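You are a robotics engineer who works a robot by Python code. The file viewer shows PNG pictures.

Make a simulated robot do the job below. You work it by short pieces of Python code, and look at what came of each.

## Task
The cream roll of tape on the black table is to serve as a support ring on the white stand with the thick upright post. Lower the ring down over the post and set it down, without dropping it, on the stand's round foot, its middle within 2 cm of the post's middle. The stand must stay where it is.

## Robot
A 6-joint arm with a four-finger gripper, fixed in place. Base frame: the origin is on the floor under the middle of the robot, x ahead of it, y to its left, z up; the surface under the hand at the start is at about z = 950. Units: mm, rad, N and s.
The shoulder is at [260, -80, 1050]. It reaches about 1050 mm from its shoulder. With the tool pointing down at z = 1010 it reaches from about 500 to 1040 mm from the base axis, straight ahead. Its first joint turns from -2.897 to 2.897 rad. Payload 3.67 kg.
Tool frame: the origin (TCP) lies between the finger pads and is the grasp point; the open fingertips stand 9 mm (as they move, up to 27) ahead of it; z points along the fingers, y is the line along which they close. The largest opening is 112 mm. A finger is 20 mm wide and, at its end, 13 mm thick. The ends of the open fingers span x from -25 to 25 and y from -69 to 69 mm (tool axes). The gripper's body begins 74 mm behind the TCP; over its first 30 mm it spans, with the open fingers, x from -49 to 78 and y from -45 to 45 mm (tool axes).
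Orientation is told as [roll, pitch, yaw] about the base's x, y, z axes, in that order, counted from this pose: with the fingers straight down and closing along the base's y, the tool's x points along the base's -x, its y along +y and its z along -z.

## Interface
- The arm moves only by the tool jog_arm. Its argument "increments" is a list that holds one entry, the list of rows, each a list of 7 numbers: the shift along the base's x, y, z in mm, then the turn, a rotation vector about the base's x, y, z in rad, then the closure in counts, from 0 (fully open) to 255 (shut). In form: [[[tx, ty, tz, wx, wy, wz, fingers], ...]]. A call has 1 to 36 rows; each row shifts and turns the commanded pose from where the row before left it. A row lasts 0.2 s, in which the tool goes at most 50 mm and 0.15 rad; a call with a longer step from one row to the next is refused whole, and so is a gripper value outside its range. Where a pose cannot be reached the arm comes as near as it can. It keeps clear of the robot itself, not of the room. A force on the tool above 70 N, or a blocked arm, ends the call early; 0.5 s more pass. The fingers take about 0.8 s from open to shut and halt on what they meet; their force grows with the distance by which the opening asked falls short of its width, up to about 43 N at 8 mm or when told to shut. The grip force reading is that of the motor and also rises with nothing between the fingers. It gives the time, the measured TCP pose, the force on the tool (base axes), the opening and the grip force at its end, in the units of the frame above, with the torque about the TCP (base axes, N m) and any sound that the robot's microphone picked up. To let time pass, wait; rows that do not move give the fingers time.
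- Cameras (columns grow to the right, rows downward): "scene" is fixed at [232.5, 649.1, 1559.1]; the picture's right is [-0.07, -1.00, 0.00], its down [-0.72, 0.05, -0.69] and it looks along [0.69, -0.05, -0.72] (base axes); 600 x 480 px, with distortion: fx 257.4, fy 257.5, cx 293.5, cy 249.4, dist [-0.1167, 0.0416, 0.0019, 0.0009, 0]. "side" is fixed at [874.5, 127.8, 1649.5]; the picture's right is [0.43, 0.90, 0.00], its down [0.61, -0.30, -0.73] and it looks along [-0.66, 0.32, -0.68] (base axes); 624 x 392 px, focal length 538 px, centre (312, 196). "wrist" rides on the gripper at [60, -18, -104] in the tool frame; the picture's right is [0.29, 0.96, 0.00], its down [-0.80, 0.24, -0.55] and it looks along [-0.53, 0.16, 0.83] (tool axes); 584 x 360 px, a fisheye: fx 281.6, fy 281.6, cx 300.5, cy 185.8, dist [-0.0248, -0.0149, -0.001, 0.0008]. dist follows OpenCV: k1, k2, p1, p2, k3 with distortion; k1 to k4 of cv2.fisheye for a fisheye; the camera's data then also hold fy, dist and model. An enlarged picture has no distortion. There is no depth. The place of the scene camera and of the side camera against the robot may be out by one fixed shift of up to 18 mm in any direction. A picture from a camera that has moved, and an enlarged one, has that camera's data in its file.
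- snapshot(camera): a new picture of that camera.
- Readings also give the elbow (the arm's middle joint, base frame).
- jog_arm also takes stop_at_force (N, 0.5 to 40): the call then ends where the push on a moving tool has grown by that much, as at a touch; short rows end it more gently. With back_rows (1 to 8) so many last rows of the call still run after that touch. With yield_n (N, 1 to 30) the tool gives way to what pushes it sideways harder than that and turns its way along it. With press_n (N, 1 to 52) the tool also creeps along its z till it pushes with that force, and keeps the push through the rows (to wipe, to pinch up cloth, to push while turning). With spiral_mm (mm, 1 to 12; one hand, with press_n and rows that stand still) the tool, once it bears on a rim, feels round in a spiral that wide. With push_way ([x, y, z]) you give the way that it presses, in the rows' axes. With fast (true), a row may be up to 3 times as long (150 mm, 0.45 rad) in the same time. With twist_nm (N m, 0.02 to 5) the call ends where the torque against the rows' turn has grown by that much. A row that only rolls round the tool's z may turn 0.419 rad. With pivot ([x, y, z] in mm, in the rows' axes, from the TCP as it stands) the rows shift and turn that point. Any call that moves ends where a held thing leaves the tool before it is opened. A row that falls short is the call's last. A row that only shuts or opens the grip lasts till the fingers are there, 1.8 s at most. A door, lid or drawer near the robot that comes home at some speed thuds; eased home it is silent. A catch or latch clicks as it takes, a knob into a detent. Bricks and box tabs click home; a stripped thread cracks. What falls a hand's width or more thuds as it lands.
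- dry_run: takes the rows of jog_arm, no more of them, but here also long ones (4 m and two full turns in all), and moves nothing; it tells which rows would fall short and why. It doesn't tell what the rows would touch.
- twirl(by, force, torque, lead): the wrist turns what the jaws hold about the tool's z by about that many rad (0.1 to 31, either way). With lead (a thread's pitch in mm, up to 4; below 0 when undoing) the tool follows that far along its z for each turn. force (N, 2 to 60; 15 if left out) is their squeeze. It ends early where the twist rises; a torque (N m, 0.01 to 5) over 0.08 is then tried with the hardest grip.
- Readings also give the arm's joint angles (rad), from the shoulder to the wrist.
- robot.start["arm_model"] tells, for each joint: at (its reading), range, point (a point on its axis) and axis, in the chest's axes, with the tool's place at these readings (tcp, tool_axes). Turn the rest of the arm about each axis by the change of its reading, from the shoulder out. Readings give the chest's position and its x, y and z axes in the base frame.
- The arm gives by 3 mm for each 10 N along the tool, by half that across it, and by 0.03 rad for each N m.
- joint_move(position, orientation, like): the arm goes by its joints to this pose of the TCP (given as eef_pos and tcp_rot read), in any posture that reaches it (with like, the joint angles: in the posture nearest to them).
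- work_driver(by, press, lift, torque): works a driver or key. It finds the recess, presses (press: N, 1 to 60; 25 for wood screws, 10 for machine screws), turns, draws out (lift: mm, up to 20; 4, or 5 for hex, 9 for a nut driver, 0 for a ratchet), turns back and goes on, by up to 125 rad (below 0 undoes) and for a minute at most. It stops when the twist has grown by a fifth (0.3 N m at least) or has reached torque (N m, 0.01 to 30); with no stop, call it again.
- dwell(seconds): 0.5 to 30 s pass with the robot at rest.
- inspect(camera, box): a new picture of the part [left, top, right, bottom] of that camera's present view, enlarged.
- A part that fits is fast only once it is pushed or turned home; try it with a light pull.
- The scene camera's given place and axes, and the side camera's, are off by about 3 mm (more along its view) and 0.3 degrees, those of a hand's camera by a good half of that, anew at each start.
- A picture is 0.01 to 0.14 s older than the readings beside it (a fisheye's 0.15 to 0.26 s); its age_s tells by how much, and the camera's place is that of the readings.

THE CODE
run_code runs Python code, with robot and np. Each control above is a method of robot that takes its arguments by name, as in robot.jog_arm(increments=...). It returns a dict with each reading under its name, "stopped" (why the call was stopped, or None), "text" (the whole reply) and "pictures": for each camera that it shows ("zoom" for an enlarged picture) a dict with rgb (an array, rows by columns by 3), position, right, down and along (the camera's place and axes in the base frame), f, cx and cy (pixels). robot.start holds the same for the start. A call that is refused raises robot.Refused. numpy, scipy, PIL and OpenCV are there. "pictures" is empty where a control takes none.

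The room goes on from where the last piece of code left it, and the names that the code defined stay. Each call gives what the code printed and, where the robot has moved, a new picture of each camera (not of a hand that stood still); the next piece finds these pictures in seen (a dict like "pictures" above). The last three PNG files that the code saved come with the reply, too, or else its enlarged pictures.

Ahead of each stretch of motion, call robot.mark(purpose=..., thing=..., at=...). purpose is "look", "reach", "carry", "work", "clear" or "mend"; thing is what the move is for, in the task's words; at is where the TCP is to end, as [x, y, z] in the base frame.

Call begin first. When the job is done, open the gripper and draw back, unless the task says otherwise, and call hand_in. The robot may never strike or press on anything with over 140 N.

Request:
begin()

```text
The code runs in /workdir/runs/start0.
time: 0.0
eef_pos: [522.0, 272.1, 1268.3]
tcp_rot: [0.0, 0.002, 0.002]
wrist_force: [-0.7, -0.8, 0.0]
moment: [-0.04, 0.04, -0.02]
grip_width: 112.1
gripper_force: 0.0
joint angles: [-1.093, 0.037, 0.0, 1.55, 0.0, 1.555, 1.093]
elbow: [284.3, -30.3, 1473.3]
chest position: [261.4, 1.0, 1047.9]
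chest axes: [[1.0, 0.0004, -0.0012], [-0.0004, 1.0, -0.0004], [0.0012, 0.0004, 1.0]]
at 0 s; pictures: scene, wrist, side
```

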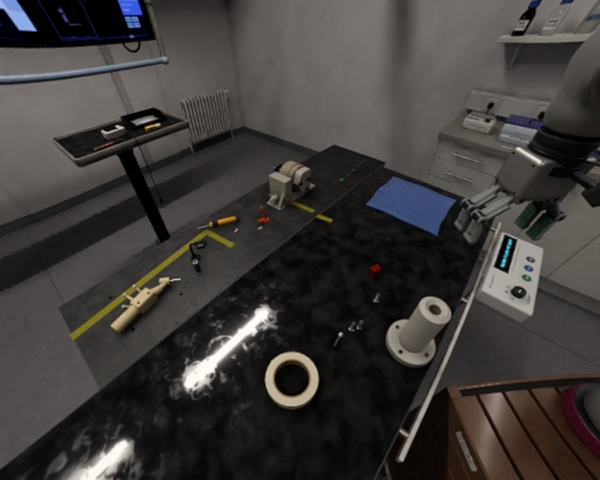

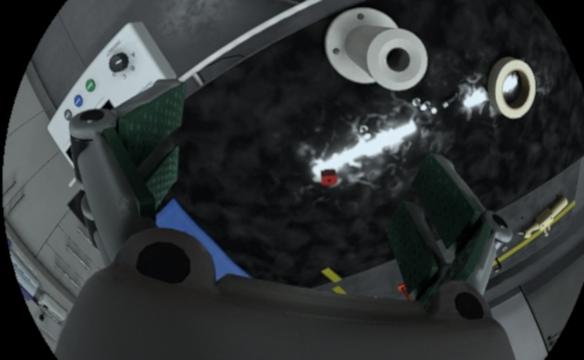

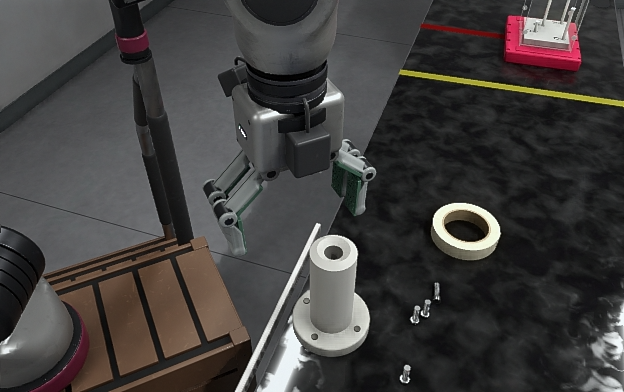

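```python
import pickle
from PIL import Image
s=robot.start
print(s.keys()); print(s['arm_model'])
for k,v in s['pictures'].items():
    print(k,{a:b for a,b in v.items() if a!='rgb'})
Z={}
Z['side_ring']=robot.inspect(camera='side',box=[415,185,519,275])['pictures']['zoom']
Z['side_st']=robot.inspect(camera='side',box=[270,225,400,365])['pictures']['zoom']
Z['sc_ring']=robot.inspect(camera='scene',box=[245,340,340,420])['pictures']['zoom']
Z['sc_st']=robot.inspect(camera='scene',box=[370,285,465,380])['pictures']['zoom']
Z['wr_ring']=robot.inspect(camera='wrist',box=[470,45,555,130])['pictures']['zoom']
Z['wr_st']=robot.inspect(camera='wrist',box=[315,0,440,100])['pictures']['zoom']
for k,v in Z.items():
    print(k,v['rgb'].shape,{a:b for a,b in v.items() if a!='rgb'})
    Image.fromarray(v['rgb']).save(k+'.png')
```

```text
dict_keys(['stopped', 'text', 'time', 'eef_pos', 'tcp_rot', 'wrist_force', 'moment', 'grip_width', 'gripper_force', 'joint angles', 'elbow', 'chest position', 'chest axes', 'pictures', 'arm_model'])
{'at': [-1.09293, 0.03613, 0.0, 1.55038, 0.0, 1.55456, 1.09188], 'range': [[-2.86234, 2.86234], [-1.46608, 2.05949], [0.0, 0.0], [0.03491, 2.56563], [-2.86234, 2.86234], [-2.00713, 2.00713], [-3.00197, 3.00197]], 'point': [[-1.1, -80.3, -148.9], [-1.3, -80.4, 1.1], [0.7, -76.4, 128.2], [23.6, -31.4, 423.4], [79.2, 75.9, 461.6], [258.0, 271.2, 457.9], [258.1, 271.3, 387.9]], 'axis': [[0.0012, 0.0004, -1.0], [-0.888, 0.4599, -0.0009], [0.0, 0.0, 0.0], [-0.888, 0.4599, -0.0009], [0.4599, 0.8879, -0.0148], [-0.888, 0.4599, -0.001], [0.0015, 0.0008, -1.0]], 'slides': [False, False, False, False, False, False, False], 'tcp': [258.4, 271.4, 221.4], 'tool_axes': [[-1.0, -0.001, -0.0015], [-0.001, 1.0, 0.0008], [0.0015, 0.0008, -1.0]]}
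scene {'position': array([ 232.5,  649.1, 1559.1]), 'right': array([-0.0737, -0.9973,  0.    ]), 'down': array([-0.7175,  0.053 , -0.6945]), 'along': array([ 0.6926, -0.0512, -0.7195]), 'f': 257.4, 'cx': 293.5, 'cy': 249.4, 'fy': 257.5, 'dist': array([-0.1167,  0.0416,  0.0019,  0.0009,  0.    ]), 'model': 'radial', 'age_s': 0.098}
wrist {'position': array([ 462.7,  253.5, 1372.8]), 'right': array([-2.883e-01,  9.576e-01,  6.000e-04]), 'down': array([0.7973, 0.2397, 0.5538]), 'along': array([ 0.5302,  0.1602, -0.8326]), 'f': 281.6, 'cx': 300.5, 'cy': 185.8, 'fy': 281.6, 'dist': array([-0.0248, -0.0149, -0.001 ,  0.0008]), 'model': 'fisheye', 'age_s': 0.174}
side {'position': array([ 874.5,  127.8, 1649.5]), 'right': array([0.4347, 0.9006, 0.    ]), 'down': array([ 0.6137, -0.2962, -0.7319]), 'along': array([-0.6591,  0.3181, -0.6814]), 'f': 538.5, 'cx': 312.0, 'cy': 196.0, 'age_s': 0.068}
side_ring (392, 624, 3) {'position': array([ 874.5,  127.8, 1649.5]), 'right': array([0.4347, 0.9006, 0.    ]), 'down': array([ 0.6137, -0.2962, -0.7319]), 'along': array([-0.6591,  0.3181, -0.6814]), 'f': 2345.5, 'cx': -363.1, 'cy': 47.9, 'age_s': 0.068}
side_st (392, 624, 3) {'position': array([ 874.5,  127.8, 1649.5]), 'right': array([0.4347, 0.9006, 0.    ]), 'down': array([ 0.6137, -0.2962, -0.7319]), 'along': array([-0.6591,  0.3181, -0.6814]), 'f': 1507.8, 'cx': 247.6, 'cy': -81.2, 'age_s': 0.068}
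sc_ring (479, 600, 3) {'position': array([ 232.5,  649.1, 1559.1]), 'right': array([-0.0737, -0.9973,  0.    ]), 'down': array([-0.7175,  0.053 , -0.6945]), 'along': array([ 0.6926, -0.0512, -0.7195]), 'f': 1414.9, 'cx': 306.7, 'cy': -504.0, 'age_s': 0.098}
sc_st (479, 600, 3) {'position': array([ 232.5,  649.1, 1559.1]), 'right': array([-0.0737, -0.9973,  0.    ]), 'down': array([-0.7175,  0.053 , -0.6945]), 'along': array([ 0.6926, -0.0512, -0.7195]), 'f': 1195.5, 'cx': -304.5, 'cy': -166.9, 'age_s': 0.098}
wr_ring (584, 584, 3) {'position': array([ 462.7,  253.5, 1372.8]), 'right': array([-2.883e-01,  9.576e-01,  6.000e-04]), 'down': array([0.7973, 0.2397, 0.5538]), 'along': array([ 0.5302,  0.1602, -0.8326]), 'f': 610.1, 'cx': -433.4, 'cy': 644.6, 'age_s': 0.174}
wr_st (584, 584, 3) {'position': array([ 462.7,  253.5, 1372.8]), 'right': array([-2.883e-01,  9.576e-01,  6.000e-04]), 'down': array([0.7973, 0.2397, 0.5538]), 'along': array([ 0.5302,  0.1602, -0.8326]), 'f': 933.2, 'cx': -49.7, 'cy': 861.3, 'age_s': 0.174}
at 0 s; pictures: sc_st.png, wr_ring.png, wr_st.png
```

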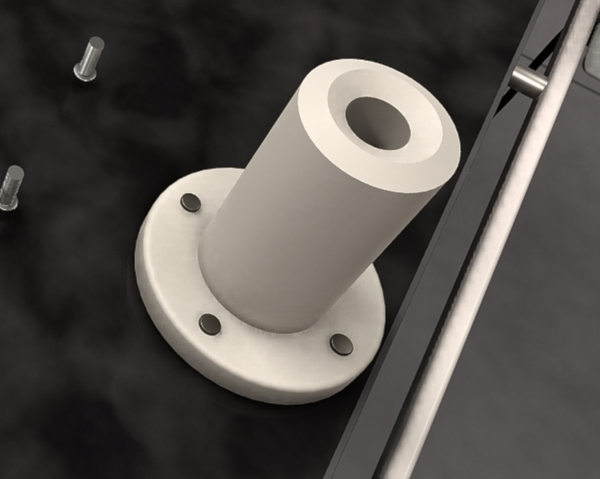

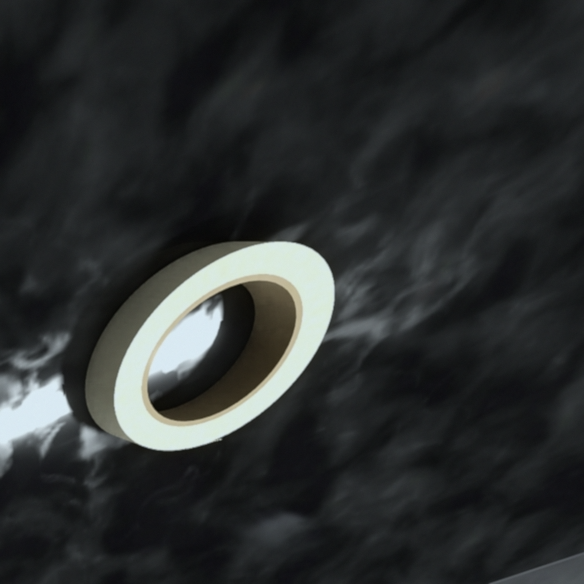

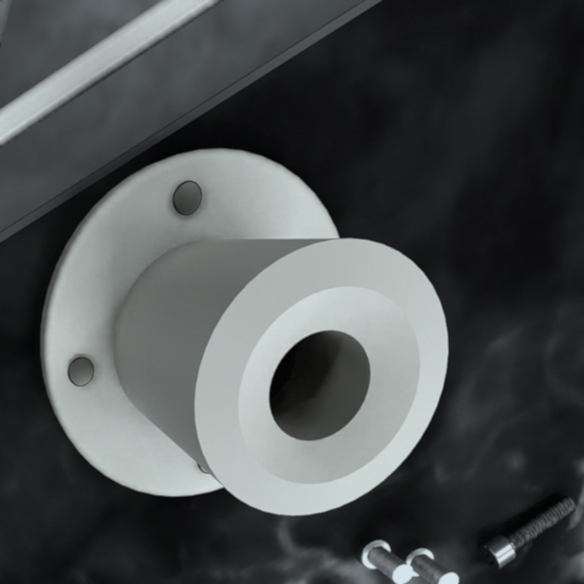

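View /workdir/runs/start0/side_ring.png

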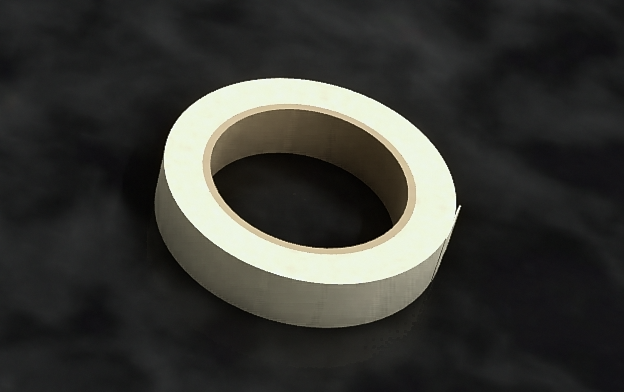

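View /workdir/runs/start0/side_st.png

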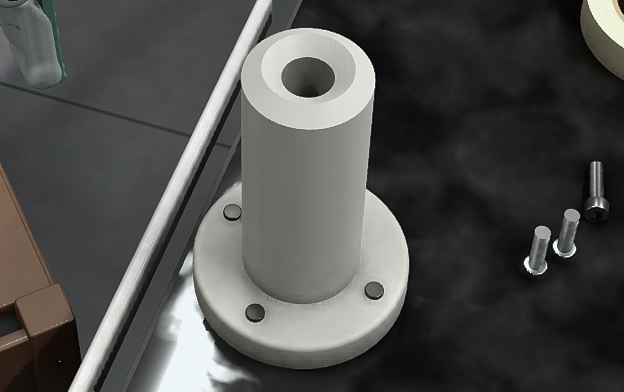

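View /workdir/runs/start0/sc_ring.png

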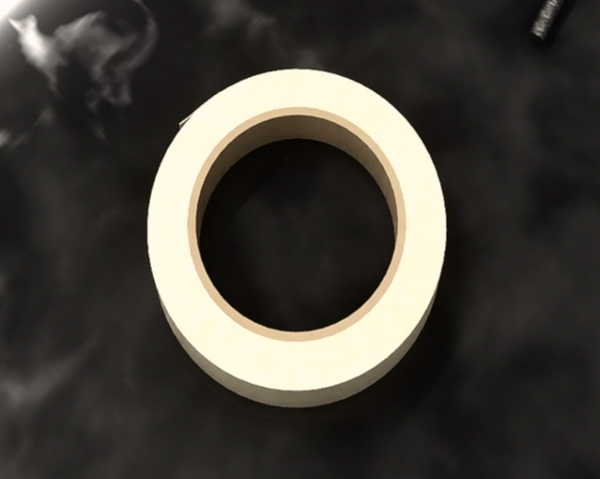

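```python
import cv2
from scipy.optimize import least_squares
from scipy import ndimage as ndi
def ray(c,u,v):
    u=np.asarray(u,float);v=np.asarray(v,float)
    d=c['along']+((u-c['cx'])/c['f'])[...,None]*c['right']+((v-c['cy'])/c['f'])[...,None]*c['down']
    return d/np.linalg.norm(d,axis=-1,keepdims=True)
def onz(c,u,v,z):
    d=ray(c,u,v); t=(z-c['position'][2])/d[...,2]
    return c['position']+d*t[...,None]
def proj(c,P):
    q=np.asarray(P,float)-c['position']
    return np.stack([c['cx']+c['f']*(q@c['right'])/(q@c['along']),c['cy']+c['f']*(q@c['down'])/(q@c['along'])],-1)
def tri(obs):
    A=np.zeros((3,3));b=np.zeros(3)
    for c,u,v in obs:
        d=ray(c,u,v);M=np.eye(3)-np.outer(d,d);A+=M;b+=M@c['position']
    p=np.linalg.solve(A,b)
    return p,[np.round(np.linalg.norm(np.cross(p-c['position'],ray(c,u,v))),1) for c,u,v in obs]
def circ(P):
    A=np.c_[2*P[:,0],2*P[:,1],np.ones(len(P))];s=np.linalg.lstsq(A,(P[:,:2]**2).sum(1),rcond=None)[0]
    r=np.sqrt(s[2]+s[0]**2+s[1]**2);return s[0],s[1],r,np.std(np.hypot(P[:,0]-s[0],P[:,1]-s[1]))
C={}
for k,seed,th in [('side_ring',(190,150),215),('sc_ring',(170,230),225),('wr_ring',(315,290),200)]:
    g=Z[k]['rgb'][...,1]
    lab,_=ndi.label(g>th); m=(lab==lab[seed[1],seed[0]]).astype(np.uint8)
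    cs,_=cv2.findContours(m,cv2.RETR_CCOMP,cv2.CHAIN_APPROX_NONE)
    cs=sorted(cs,key=len,reverse=True)[:2]
    C[k]=[c[:,0,:].astype(float) for c in cs]
    for z in (965,975,985):
        print(k,z,[np.round(circ(onz(Z[k],c[:,0],c[:,1],z)),1) for c in C[k]])
print('post top hole',tri([(Z['side_st'],308,77),(Z['sc_st'],379,124),(Z['wr_st'],321,378)]))
print(tri([(Z['side_st'],308,77),(Z['wr_st'],321,378)]),tri([(Z['sc_st'],379,124),(Z['wr_st'],321,378)]))
for k,pts in [('side_st',[(232,212),(255,312),(374,290)]),('sc_st',[(190,202),(210,324),(342,344)]),('wr_st',[(187,197),(80,370)])]:
    for p in pts: print(k,p,np.round(onz(Z[k],*p,967),1))
```

```text
side_ring 965 [array([3.991e+02, 6.589e+02, 5.740e+01, 3.000e-01]), array([3.990e+02, 6.588e+02, 4.240e+01, 1.000e-01])]
side_ring 975 [array([4.061e+02, 6.511e+02, 5.660e+01, 3.000e-01]), array([4.060e+02, 6.511e+02, 4.180e+01, 1.000e-01])]
side_ring 985 [array([4.130e+02, 6.433e+02, 5.580e+01, 3.000e-01]), array([4.129e+02, 6.433e+02, 4.120e+01, 1.000e-01])]
sc_ring 965 [array([4.135e+02, 6.398e+02, 5.790e+01, 1.000e-01]), array([4.136e+02, 6.398e+02, 4.290e+01, 1.000e-01])]
sc_ring 975 [array([4.104e+02, 6.400e+02, 5.690e+01, 1.000e-01]), array([4.105e+02, 6.399e+02, 4.210e+01, 1.000e-01])]
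sc_ring 985 [array([4.074e+02, 6.401e+02, 5.590e+01, 1.000e-01]), array([4.075e+02, 6.401e+02, 4.140e+01, 1.000e-01])]
wr_ring 965 [array([4.041e+02, 6.520e+02, 5.710e+01, 2.000e-01]), array([4.042e+02, 6.521e+02, 4.230e+01, 2.000e-01])]
wr_ring 975 [array([4.055e+02, 6.422e+02, 5.570e+01, 2.000e-01]), array([4.056e+02, 6.423e+02, 4.130e+01, 2.000e-01])]
wr_ring 985 [array([4.070e+02, 6.324e+02, 5.430e+01, 2.000e-01]), array([4.071e+02, 6.325e+02, 4.020e+01, 2.000e-01])]
post top hole (array([ 466.92590704,  350.37255369, 1118.90418575]), [np.float64(4.9), np.float64(2.3), np.float64(4.2)])
(array([ 463.5521368 ,  354.87002139, 1108.99537864]), [np.float64(3.0), np.float64(3.0)]) (array([ 465.16893753,  348.29974692, 1120.89095224]), [np.float64(2.1), np.float64(2.1)])
side_st (232, 212) [423.5 335.9 967. ]
side_st (255, 312) [485.7 319.7 967. ]
side_st (374, 290) [500.9 381.8 967. ]
sc_st (190, 202) [511.9 365.4 967. ]
sc_st (210, 324) [448.4 378.8 967. ]
sc_st (342, 344) [434.2 318.3 967. ]
wr_st (187, 197) [426.2 330.4 967. ]
wr_st (80, 370) [488.1 313.8 967. ]
at 0 s; pictures: none, as the robot has not moved
```

```python
np.set_printoptions(suppress=True,precision=2)
# rough outline points
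R={ 'ptop':{'side_st':[(241,78),(308,28),(376,80),(308,129),(260,43),(355,115)],
           'sc_st':[(299,100),(350,58),(460,150),(410,192),(340,168),(420,83)],
           'wr_st':[(195,400),(350,238),(449,340),(290,515),(240,290),(400,463)]},
    'pridge':{'side_st':[(261,67),(308,32),(355,68),(308,102)],
           'sc_st':[(328,98),(365,69),(443,132),(405,163)],
           'wr_st':[(238,400),(350,286),(421,360),(305,484)]},
    'phole':{'side_st':[(281,77),(308,57),(335,77),(308,97)],
           'sc_st':[(346,115),(368,96),(411,132),(390,150)],
           'wr_st':[(270,395),(331,330),(370,375),(310,440)]},
    'rin':{'side_ring':[(210,165),(290,109),(409,192),(330,248)],
           'sc_ring':[(196,225),(297,115),(398,225),(297,332)],
           'wr_ring':[(147,385),(262,280),(297,315),(180,421)]}}
def refine(c,cx,cy,z,r,w=4,ang=None):
    g=ndi.gaussian_filter(c['rgb'].astype(float).mean(2),0.7)
    a=np.linspace(0,2*np.pi,120,endpoint=False) if ang is None else ang
    P=np.c_[cx+r*np.cos(a),cy+r*np.sin(a),np.full(len(a),z)]
    P2=np.c_[cx+r*np.cos(a+.01),cy+r*np.sin(a+.01),np.full(len(a),z)]
    p=proj(c,P);t=proj(c,P2)-p;t/=np.linalg.norm(t,axis=1)[:,None];n=np.c_[t[:,1],-t[:,0]]
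    ss=np.arange(-w,w+.01,.25);out=[]
    for pi,ni in zip(p,n):
        q=pi+ss[:,None]*ni
        v=ndi.map_coordinates(g,[q[:,1],q[:,0]],order=3);d=np.abs(np.gradient(v))
        i=d.argmax()
        if 0<i<len(ss)-1 and d[i]>0.4: out.append(q[i])
    return np.array(out)
E={}
for f,dd in R.items():
    for k,pts in dd.items():
        z=975 if f=='rin' else 1120
        pts=np.array(pts,float)
        for it in range(3):
            cx,cy,r,e=circ(onz(Z[k],pts[:,0],pts[:,1],z))
            pts=refine(Z[k],cx,cy,z,r,w=4-it)
        E[f,k]=pts;print(f,k,len(pts),np.array(circ(onz(Z[k],pts[:,0],pts[:,1],z))))
for k in C:
    for f,pts in zip(('rout','rcore'),C[k]):
        cx,cy,r,e=circ(onz(Z[k],pts[:,0],pts[:,1],975));E[f,k]=refine(Z[k],cx,cy,975,r,w=3)
bolts={'A':[('side_st',232,212),('sc_st',342,344),('wr_st',187,197)],'B':[('side_st',255,312),('wr_st',80,370)],'C':[('side_st',374,290),('sc_st',190,202)]}
from scipy.spatial.transform import Rotation as Rot
def cam(k,x):
    i={'si':0,'sc':1,'wr':2}[k[:2]];c=dict(Z[k]);o=x[6*i:6*i+6]
    c['position']=c['position']+o[:3];Rm=Rot.from_rotvec(o[3:]/1000).as_matrix()
    for a in('right','down','along'):c[a]=Rm@c[a]
    return c
names=['rx','ry','rz','rout','rcore','rin','px','py','zt','ptop','zr','pridge','zh','phole','zb','rb','ab']
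x0=np.r_[np.zeros(18),405,642,975,56,41,38,465,350,1120,30,1120,20,1110,12,967,45,-2.6]
def res(x):
    p=dict(zip(names,x[18:]));o=[]
    for (f,k),pts in E.items():
        c=cam(k,x)
        if f[0]=='r':cx,cy,z=p['rx'],p['ry'],p['rz']
        else:cx,cy,z=p['px'],p['py'],p[{'ptop':'zt','pridge':'zr','phole':'zh'}[f]]
        P=onz(c,pts[:,0],pts[:,1],z);o.append((np.hypot(P[:,0]-cx,P[:,1]-cy)-p[f])/0.6)
    for j,b in enumerate('ABC'):
        a=p['ab']+j*np.pi/2
        for k,u,v in bolts[b]:
            o.append((onz(cam(k,x),u,v,p['zb'])[:2]-[p['px']+p['rb']*np.cos(a),p['py']+p['rb']*np.sin(a)])/0.7)
    o+= [x[0:3]/10,x[3:6]/4,x[6:9]/10,x[9:12]/4,x[12:15]/1.7,x[15:18]/2.5]
    return np.concatenate(o)
sol=least_squares(res,x0,loss='soft_l1')
X=sol.x;sd=np.sqrt(np.diag(np.linalg.inv(sol.jac.T@sol.jac)))
print(X[:18].reshape(3,6));
for n,a,b in zip(names,X[18:],sd[18:]):print(n,round(a,2),round(b,2))
print(sol.cost)
```

```text
ptop side_st 119 [471.08 353.41  31.07   0.1 ]
ptop sc_st 119 [468.42 348.71  31.29   0.08]
ptop wr_st 117 [465.16 348.04  30.08   0.05]
pridge side_st 115 [466.05 356.17  21.97   0.13]
pridge sc_st 115 [471.94 344.2   22.18   0.05]
pridge wr_st 114 [465.21 350.4   21.57   0.03]
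phole side_st 120 [471.06 353.35  12.39   0.07]
phole sc_st 120 [468.38 348.73  12.45   0.04]
phole wr_st 120 [465.15 348.04  11.99   0.03]
rin side_ring 120 [405.96 651.05  38.47   0.09]
rin sc_ring 120 [410.53 639.93  38.76   0.04]
rin wr_ring 118 [405.6  642.21  37.95   0.23]
[[ -5.48  -0.25 -10.07  -0.05   2.51   2.8 ]
 [ -1.32  -0.94 -11.92   0.92  -3.28  -1.8 ]
 [  0.18   0.03   0.44   0.82  -0.03  -0.26]]
rx 406.38 2.14
ry 639.45 6.49
rz 979.01 6.85
rout 55.88 0.93
rcore 40.85 0.68
rin 37.73 0.63
px 465.43 1.72
py 350.98 2.24
zt 1113.3 4.74
ptop 30.96 0.51
zr 1119.71 4.64
pridge 21.63 0.36
zh 1113.27 4.74
phole 12.34 0.21
zb 975.56 6.93
rb 43.97 0.8
ab -2.61 0.01
30.81339724000108
at 0 s; pictures: none, as the robot has not moved
```

```python
Z['side_gr']=robot.inspect(camera='side',box=[170,40,400,270])['pictures']['zoom']
Z['sc_gr']=robot.inspect(camera='scene',box=[440,120,600,260])['pictures']['zoom']
Z['wr_gr']=robot.inspect(camera='wrist',box=[370,140,530,320])['pictures']['zoom']
for k in ('side_gr','sc_gr','wr_gr'):
    im=Image.fromarray(Z[k]['rgb']);im.resize((im.width*2,im.height*2),Image.LANCZOS).save(k+'.png')
```

```text
at 0 s; pictures: side_gr.png, sc_gr.png, wr_gr.png
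```

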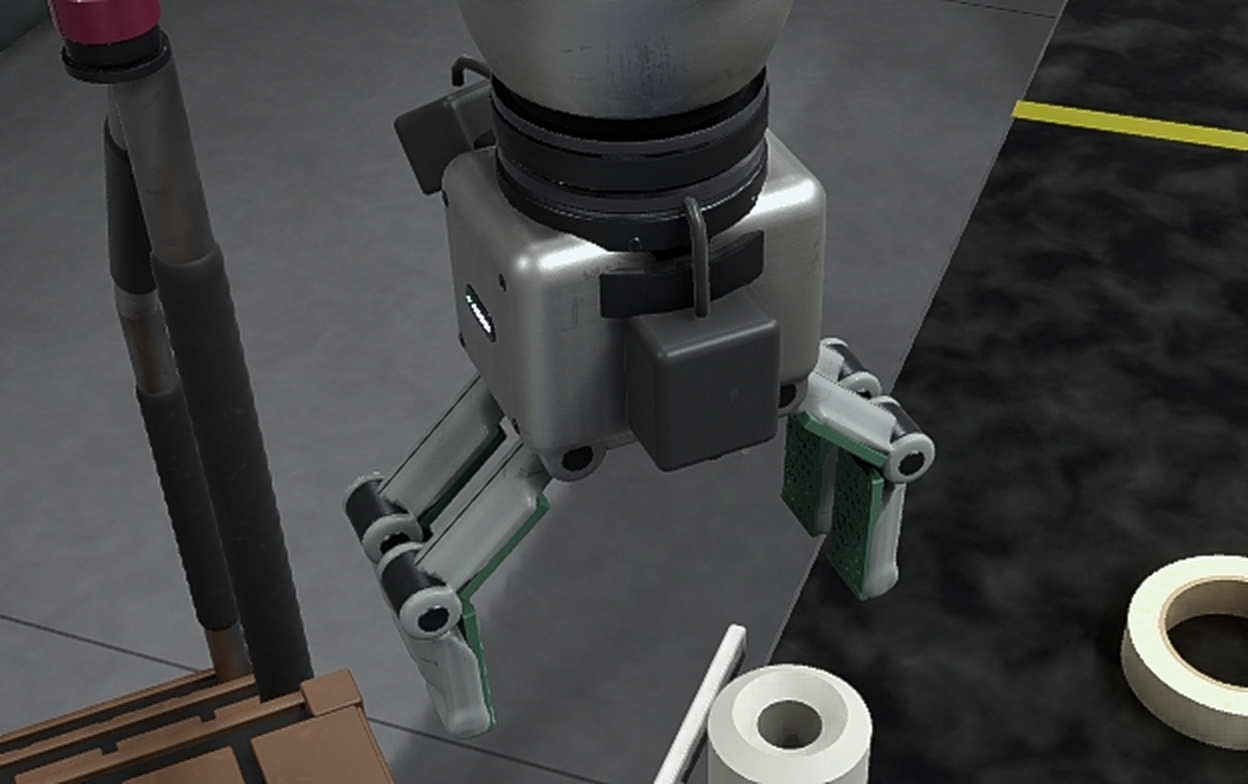

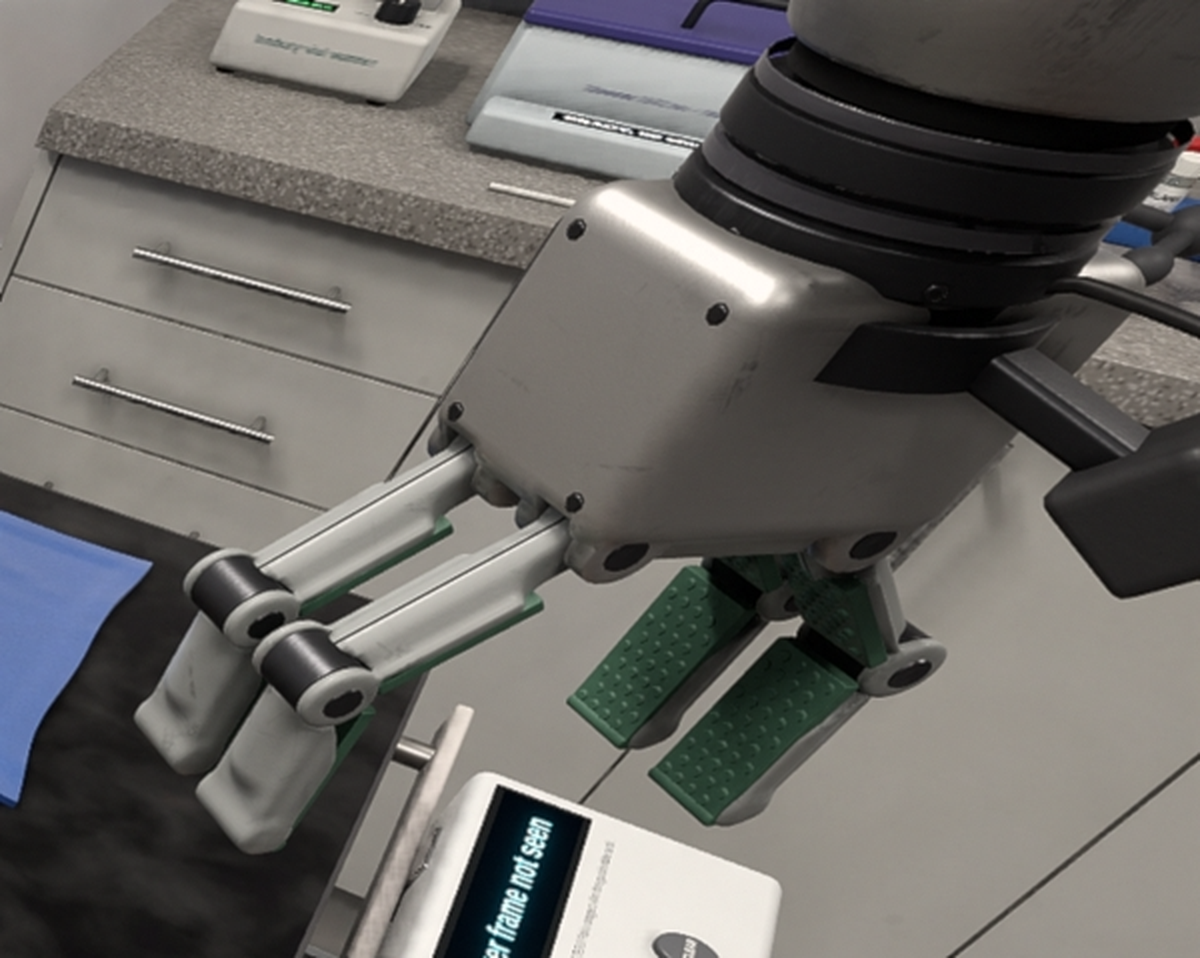

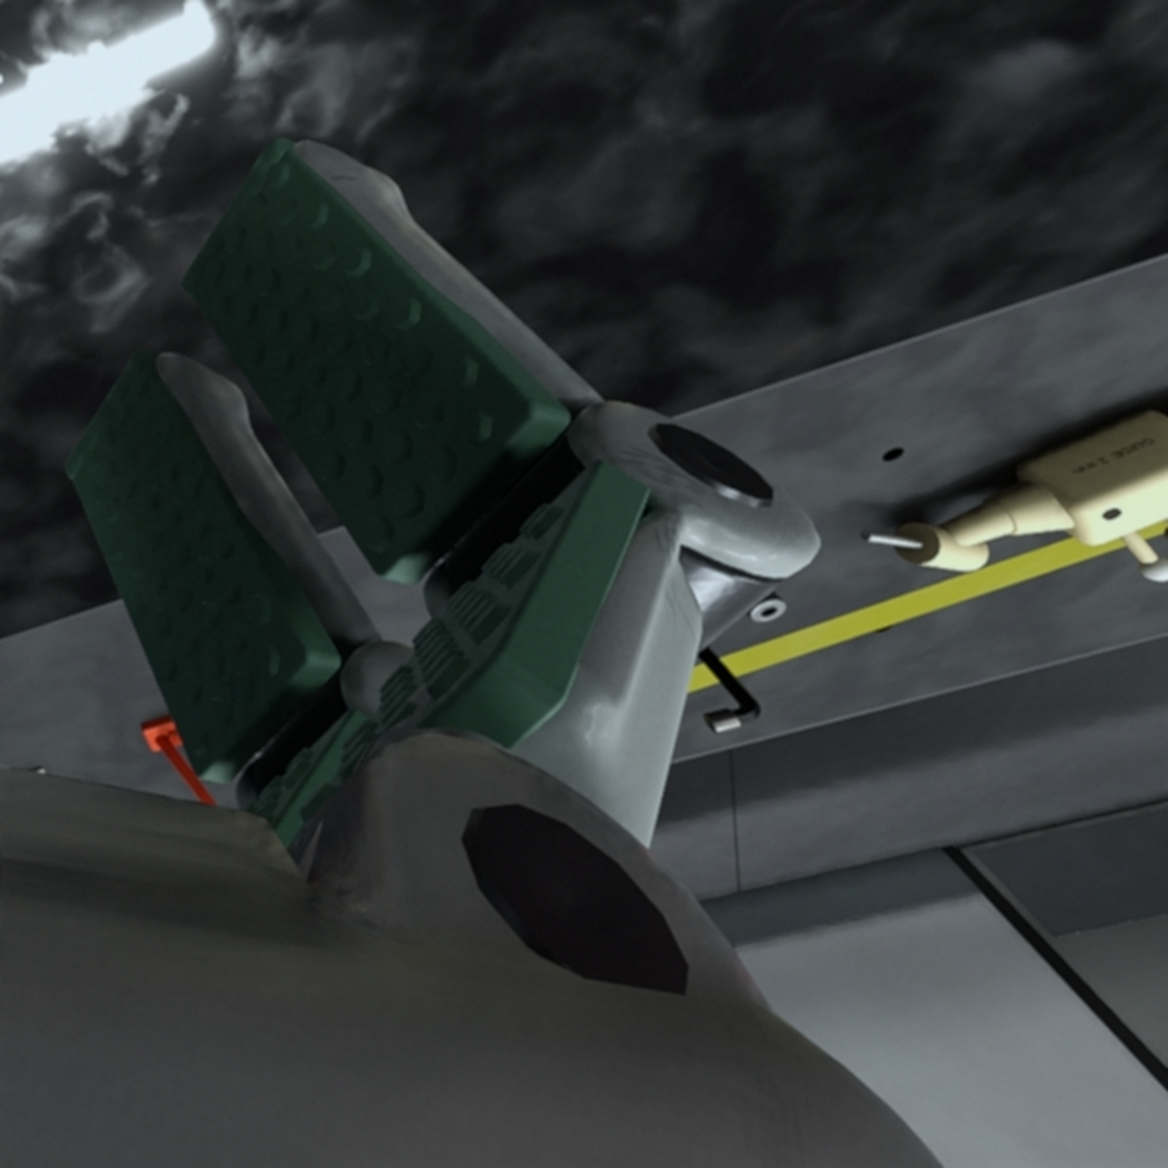

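```python
Z['side_f']=robot.inspect(camera='side',box=[305,155,401,220])['pictures']['zoom']
Z['sc_f']=robot.inspect(camera='scene',box=[490,175,590,255])['pictures']['zoom']
def toolR(rpy):
    return Rot.from_euler('xyz',rpy).as_matrix()@np.diag([-1.,1,-1])
T0=np.array(s['eef_pos']);R0=toolR(s['tcp_rot'])
for k,y in (('side_f',56),('sc_f',-56),('wr_gr',56)):
    c=cam(k,X)
    im=cv2.resize(Z[k]['rgb'],None,fx=2,fy=2,interpolation=cv2.INTER_CUBIC)
    for x in (-25,-5,5,25):
        p=proj(c,T0+R0@[x,y,9]);print(k,x,p*2)
        cv2.circle(im,tuple(int(v) for v in p*2),3,(255,0,0),-1)
    Image.fromarray(im).save(k+'.png')
```

```text
side_f -25 [640.57 766.23]
side_f -5 [525.44 614.31]
side_f 5 [469.92 541.05]
side_f 25 [362.76 399.66]
sc_f -25 [270.39 582.87]
sc_f -5 [359.56 662.96]
sc_f 5 [406.32 704.96]
sc_f 25 [504.57 793.21]
wr_gr -25 [ 63.05 445.68]
wr_gr -5 [135.42 330.22]
wr_gr 5 [175.88 265.69]
wr_gr 25 [267.13 120.11]
at 0 s; pictures: side_f.png, sc_f.png, wr_gr.png
```

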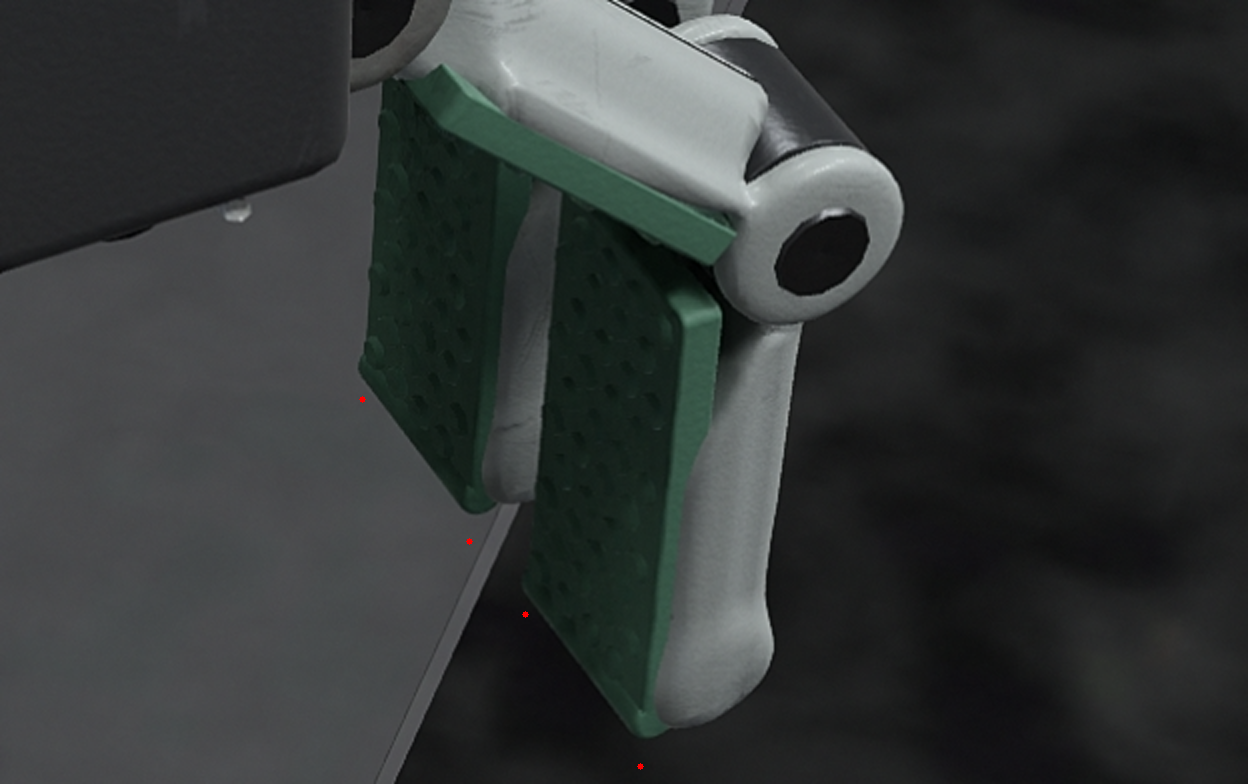

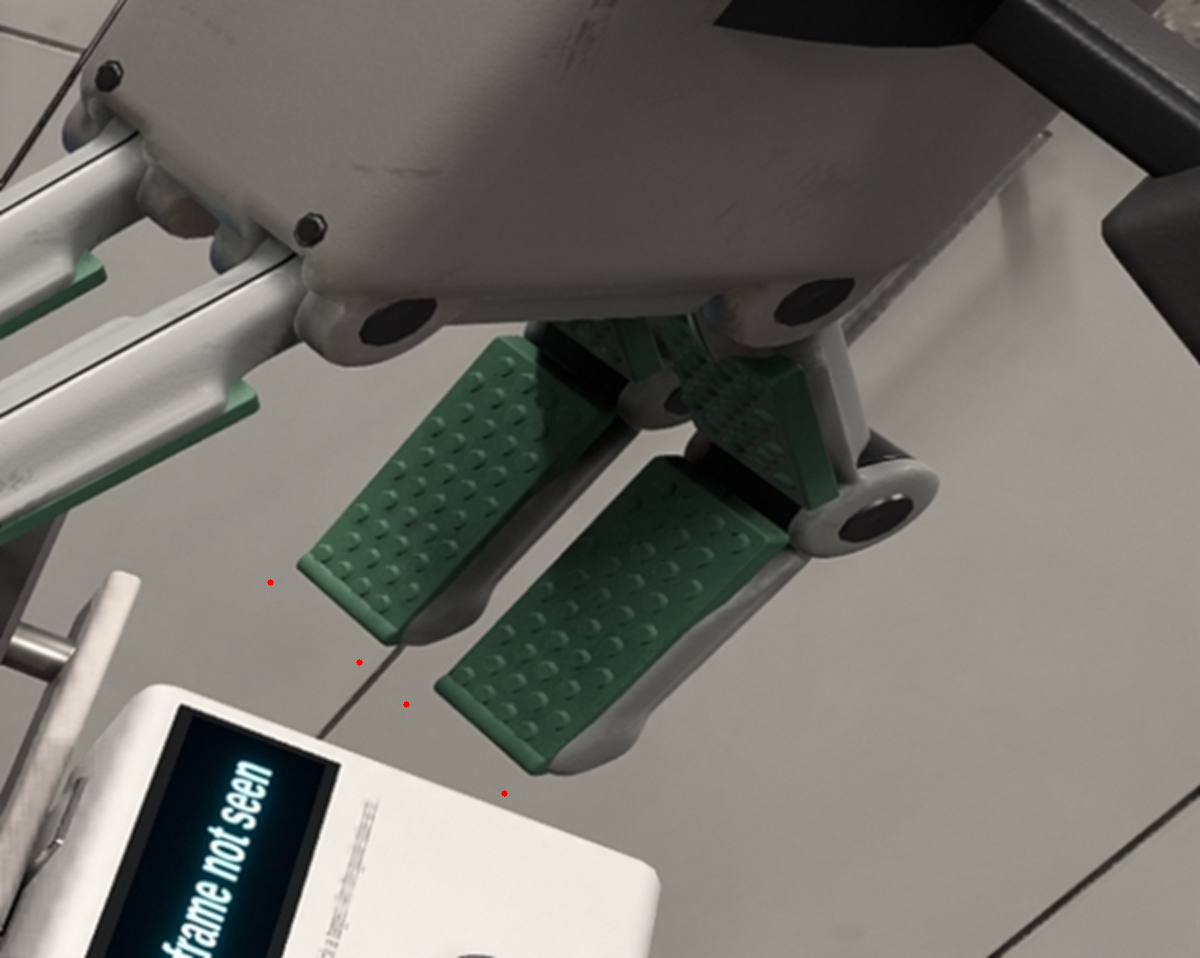

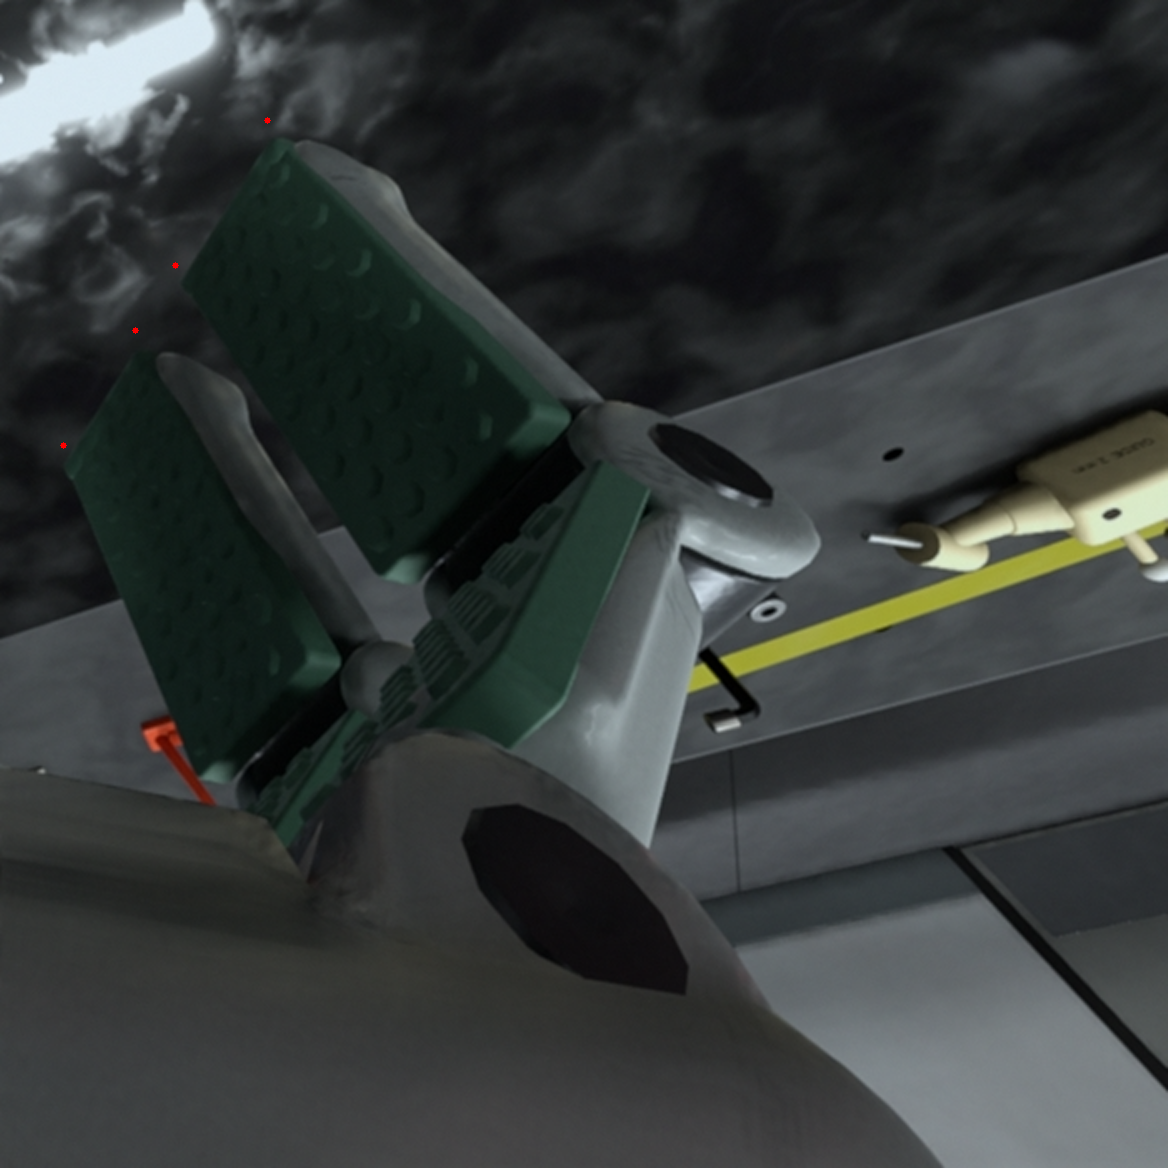

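```python
tips=[('side_f',56,[(641,738),(524,589),(468,514),(358,369)]),('sc_f',-56,[(295,566),(390,648),(433,688),(538,777)]),('wr_gr',56,[(64,470),(138,352),(181,287),(275,137)])]
def res2(x):
    o=[res(x[:-1])]
    for k,y,pp in tips:
        c=cam(k,x)
        for xx,(u,v) in zip((-25,-5,5,25),pp):
            P=T0+R0@[xx,y,x[-1]];d=ray(c,u/2,v/2)
            o.append(np.cross(P-c['position'],d)/0.8)
    o.append([(x[-1]-9)/0.7])
    o.append((x[0:3]-x[6:9])/5)
    return np.concatenate(o)
sol=least_squares(res2,np.r_[X[:35],9],loss='soft_l1')
X=sol.x;sd=np.sqrt(np.diag(np.linalg.inv(sol.jac.T@sol.jac)))
print(X[:18].reshape(3,6),X[-1]);
for n,a,b in zip(names,X[18:],sd[18:]):print(n,round(a,2),round(b,2))
p=dict(zip(names,X[18:]))
def draw(k,circles,fn,sc=2,c=None):
    c=c or cam(k,X);im=cv2.resize(c['rgb'],None,fx=sc,fy=sc,interpolation=cv2.INTER_CUBIC)
    a=np.linspace(0,2*np.pi,90)
    for cx,cy,z,r in circles:
        for q in proj(c,np.c_[cx+r*np.cos(a),cy+r*np.sin(a),np.full(90,z)]):
            cv2.circle(im,tuple(int(round(v)) for v in (q+.5)*sc-.5),1,(255,0,0),-1)
    Image.fromarray(im).save(fn)
def fitz(obs,cx,cy,r=None):
    def f(y):
        o=[]
        for k,pts in obs:
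            pts=np.array(pts,float);P=onz(cam(k,X),pts[:,0],pts[:,1],y[0]);o.append(np.hypot(P[:,0]-cx,P[:,1]-cy)-(r or y[1]))
        return np.concatenate(o)
    q=least_squares(f,[955,55]);return q.x,np.std(q.fun)
print('ring bottom',fitz([('side_ring',[(340,328),(250,309),(180,262)]),('sc_ring',[(297,407)])],p['rx'],p['ry'],p['rout']))
print('ring bottom in',fitz([('side_ring',[(275,153)]),('sc_ring',[(297,139)])],p['rx'],p['ry'],p['rin']))
print('foot top',fitz([('side_st',[(195,260),(409,255),(300,349),(380,200),(220,200)]),('sc_st',[(225,168),(160,190),(385,320),(300,391)])],p['px'],p['py']))
print('post bottom',fitz([('side_st',[(302,303),(270,294)]),('sc_st',[(280,333),(215,290)])],p['px'],p['py'],p['ptop']))
print('foot bottom',fitz([('side_st',[(300,369),(250,359),(370,346)]),('sc_st',[(290,405),(200,372)])],p['px'],p['py'],58))
```

```text
[[ -6.1    1.4  -14.28   0.05   2.34   4.31]
 [ -0.79  -0.82 -15.6    0.65  -1.88  -0.73]
 [  0.21   0.88  -3.39   0.94  -0.09   1.43]] 8.61259610148242
rx 405.88 1.12
ry 639.61 1.99
rz 975.88 2.1
rout 55.79 0.33
rcore 40.78 0.24
rin 37.67 0.22
px 465.31 0.46
py 351.67 0.44
zt 1110.02 1.4
ptop 30.9 0.18
zr 1116.42 1.37
pridge 21.59 0.13
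zh 1109.99 1.4
phole 12.31 0.08
zb 972.48 2.22
rb 43.89 0.42
ab -2.6 0.01
ring bottom (array([951.97,  55.  ]), np.float64(0.8363110434692114))
ring bottom in (array([950.46,  55.  ]), np.float64(0.14342530747096305))
foot top (array([969.22,  56.24]), np.float64(0.7574165631066584))
post bottom (array([973.07,  55.  ]), np.float64(1.0426518666477365))
foot bottom (array([955.07,  55.  ]), np.float64(0.7135322173636709))
at 0 s; pictures: none, as the robot has not moved
```

```python
Z['sc_arm']=robot.inspect(camera='scene',box=[430,0,600,260])['pictures']['zoom']
Z['sc_base']=robot.inspect(camera='scene',box=[330,220,600,480])['pictures']['zoom']
Z['side_all']=s['pictures']['side']
for k in ('sc_arm','sc_base','side_all'):
    im=Image.fromarray(Z[k]['rgb']);im.resize((im.width*2,im.height*2),Image.LANCZOS).save(k+'.png')
c=cam('side_all',X)
for n,uv in dict(edge1=(400,72),edge2=(340,205),edge3=(262,385),scr1=(437,298),scr1b=(437,284),scr2=(425,315),scr3=(415,321),scr4=(405,381)).items():print(n,onz(c,*uv,950.5))
print('tab',onz(cam('side_ring',X),460,206,976)-[p['rx'],p['ry'],0],onz(cam('sc_ring',X),180,122,976)-[p['rx'],p['ry'],0])
```

```text
edge1 [-113.37  839.68  950.5 ]
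edge2 [245.74 482.67 950.5 ]
edge3 [512.7  223.07 950.5 ]
scr1 [495.6  521.47 950.5 ]
scr1b [473.07 537.35 950.5 ]
scr2 [513.77 486.81 950.5 ]
scr3 [516.24 467.25 950.5 ]
scr4 [591.43 401.27 950.5 ]
tab [ 38.29  42.73 976.  ] [ 38.08  42.93 976.  ]
at 0 s; pictures: sc_arm.png, sc_base.png, side_all.png
```

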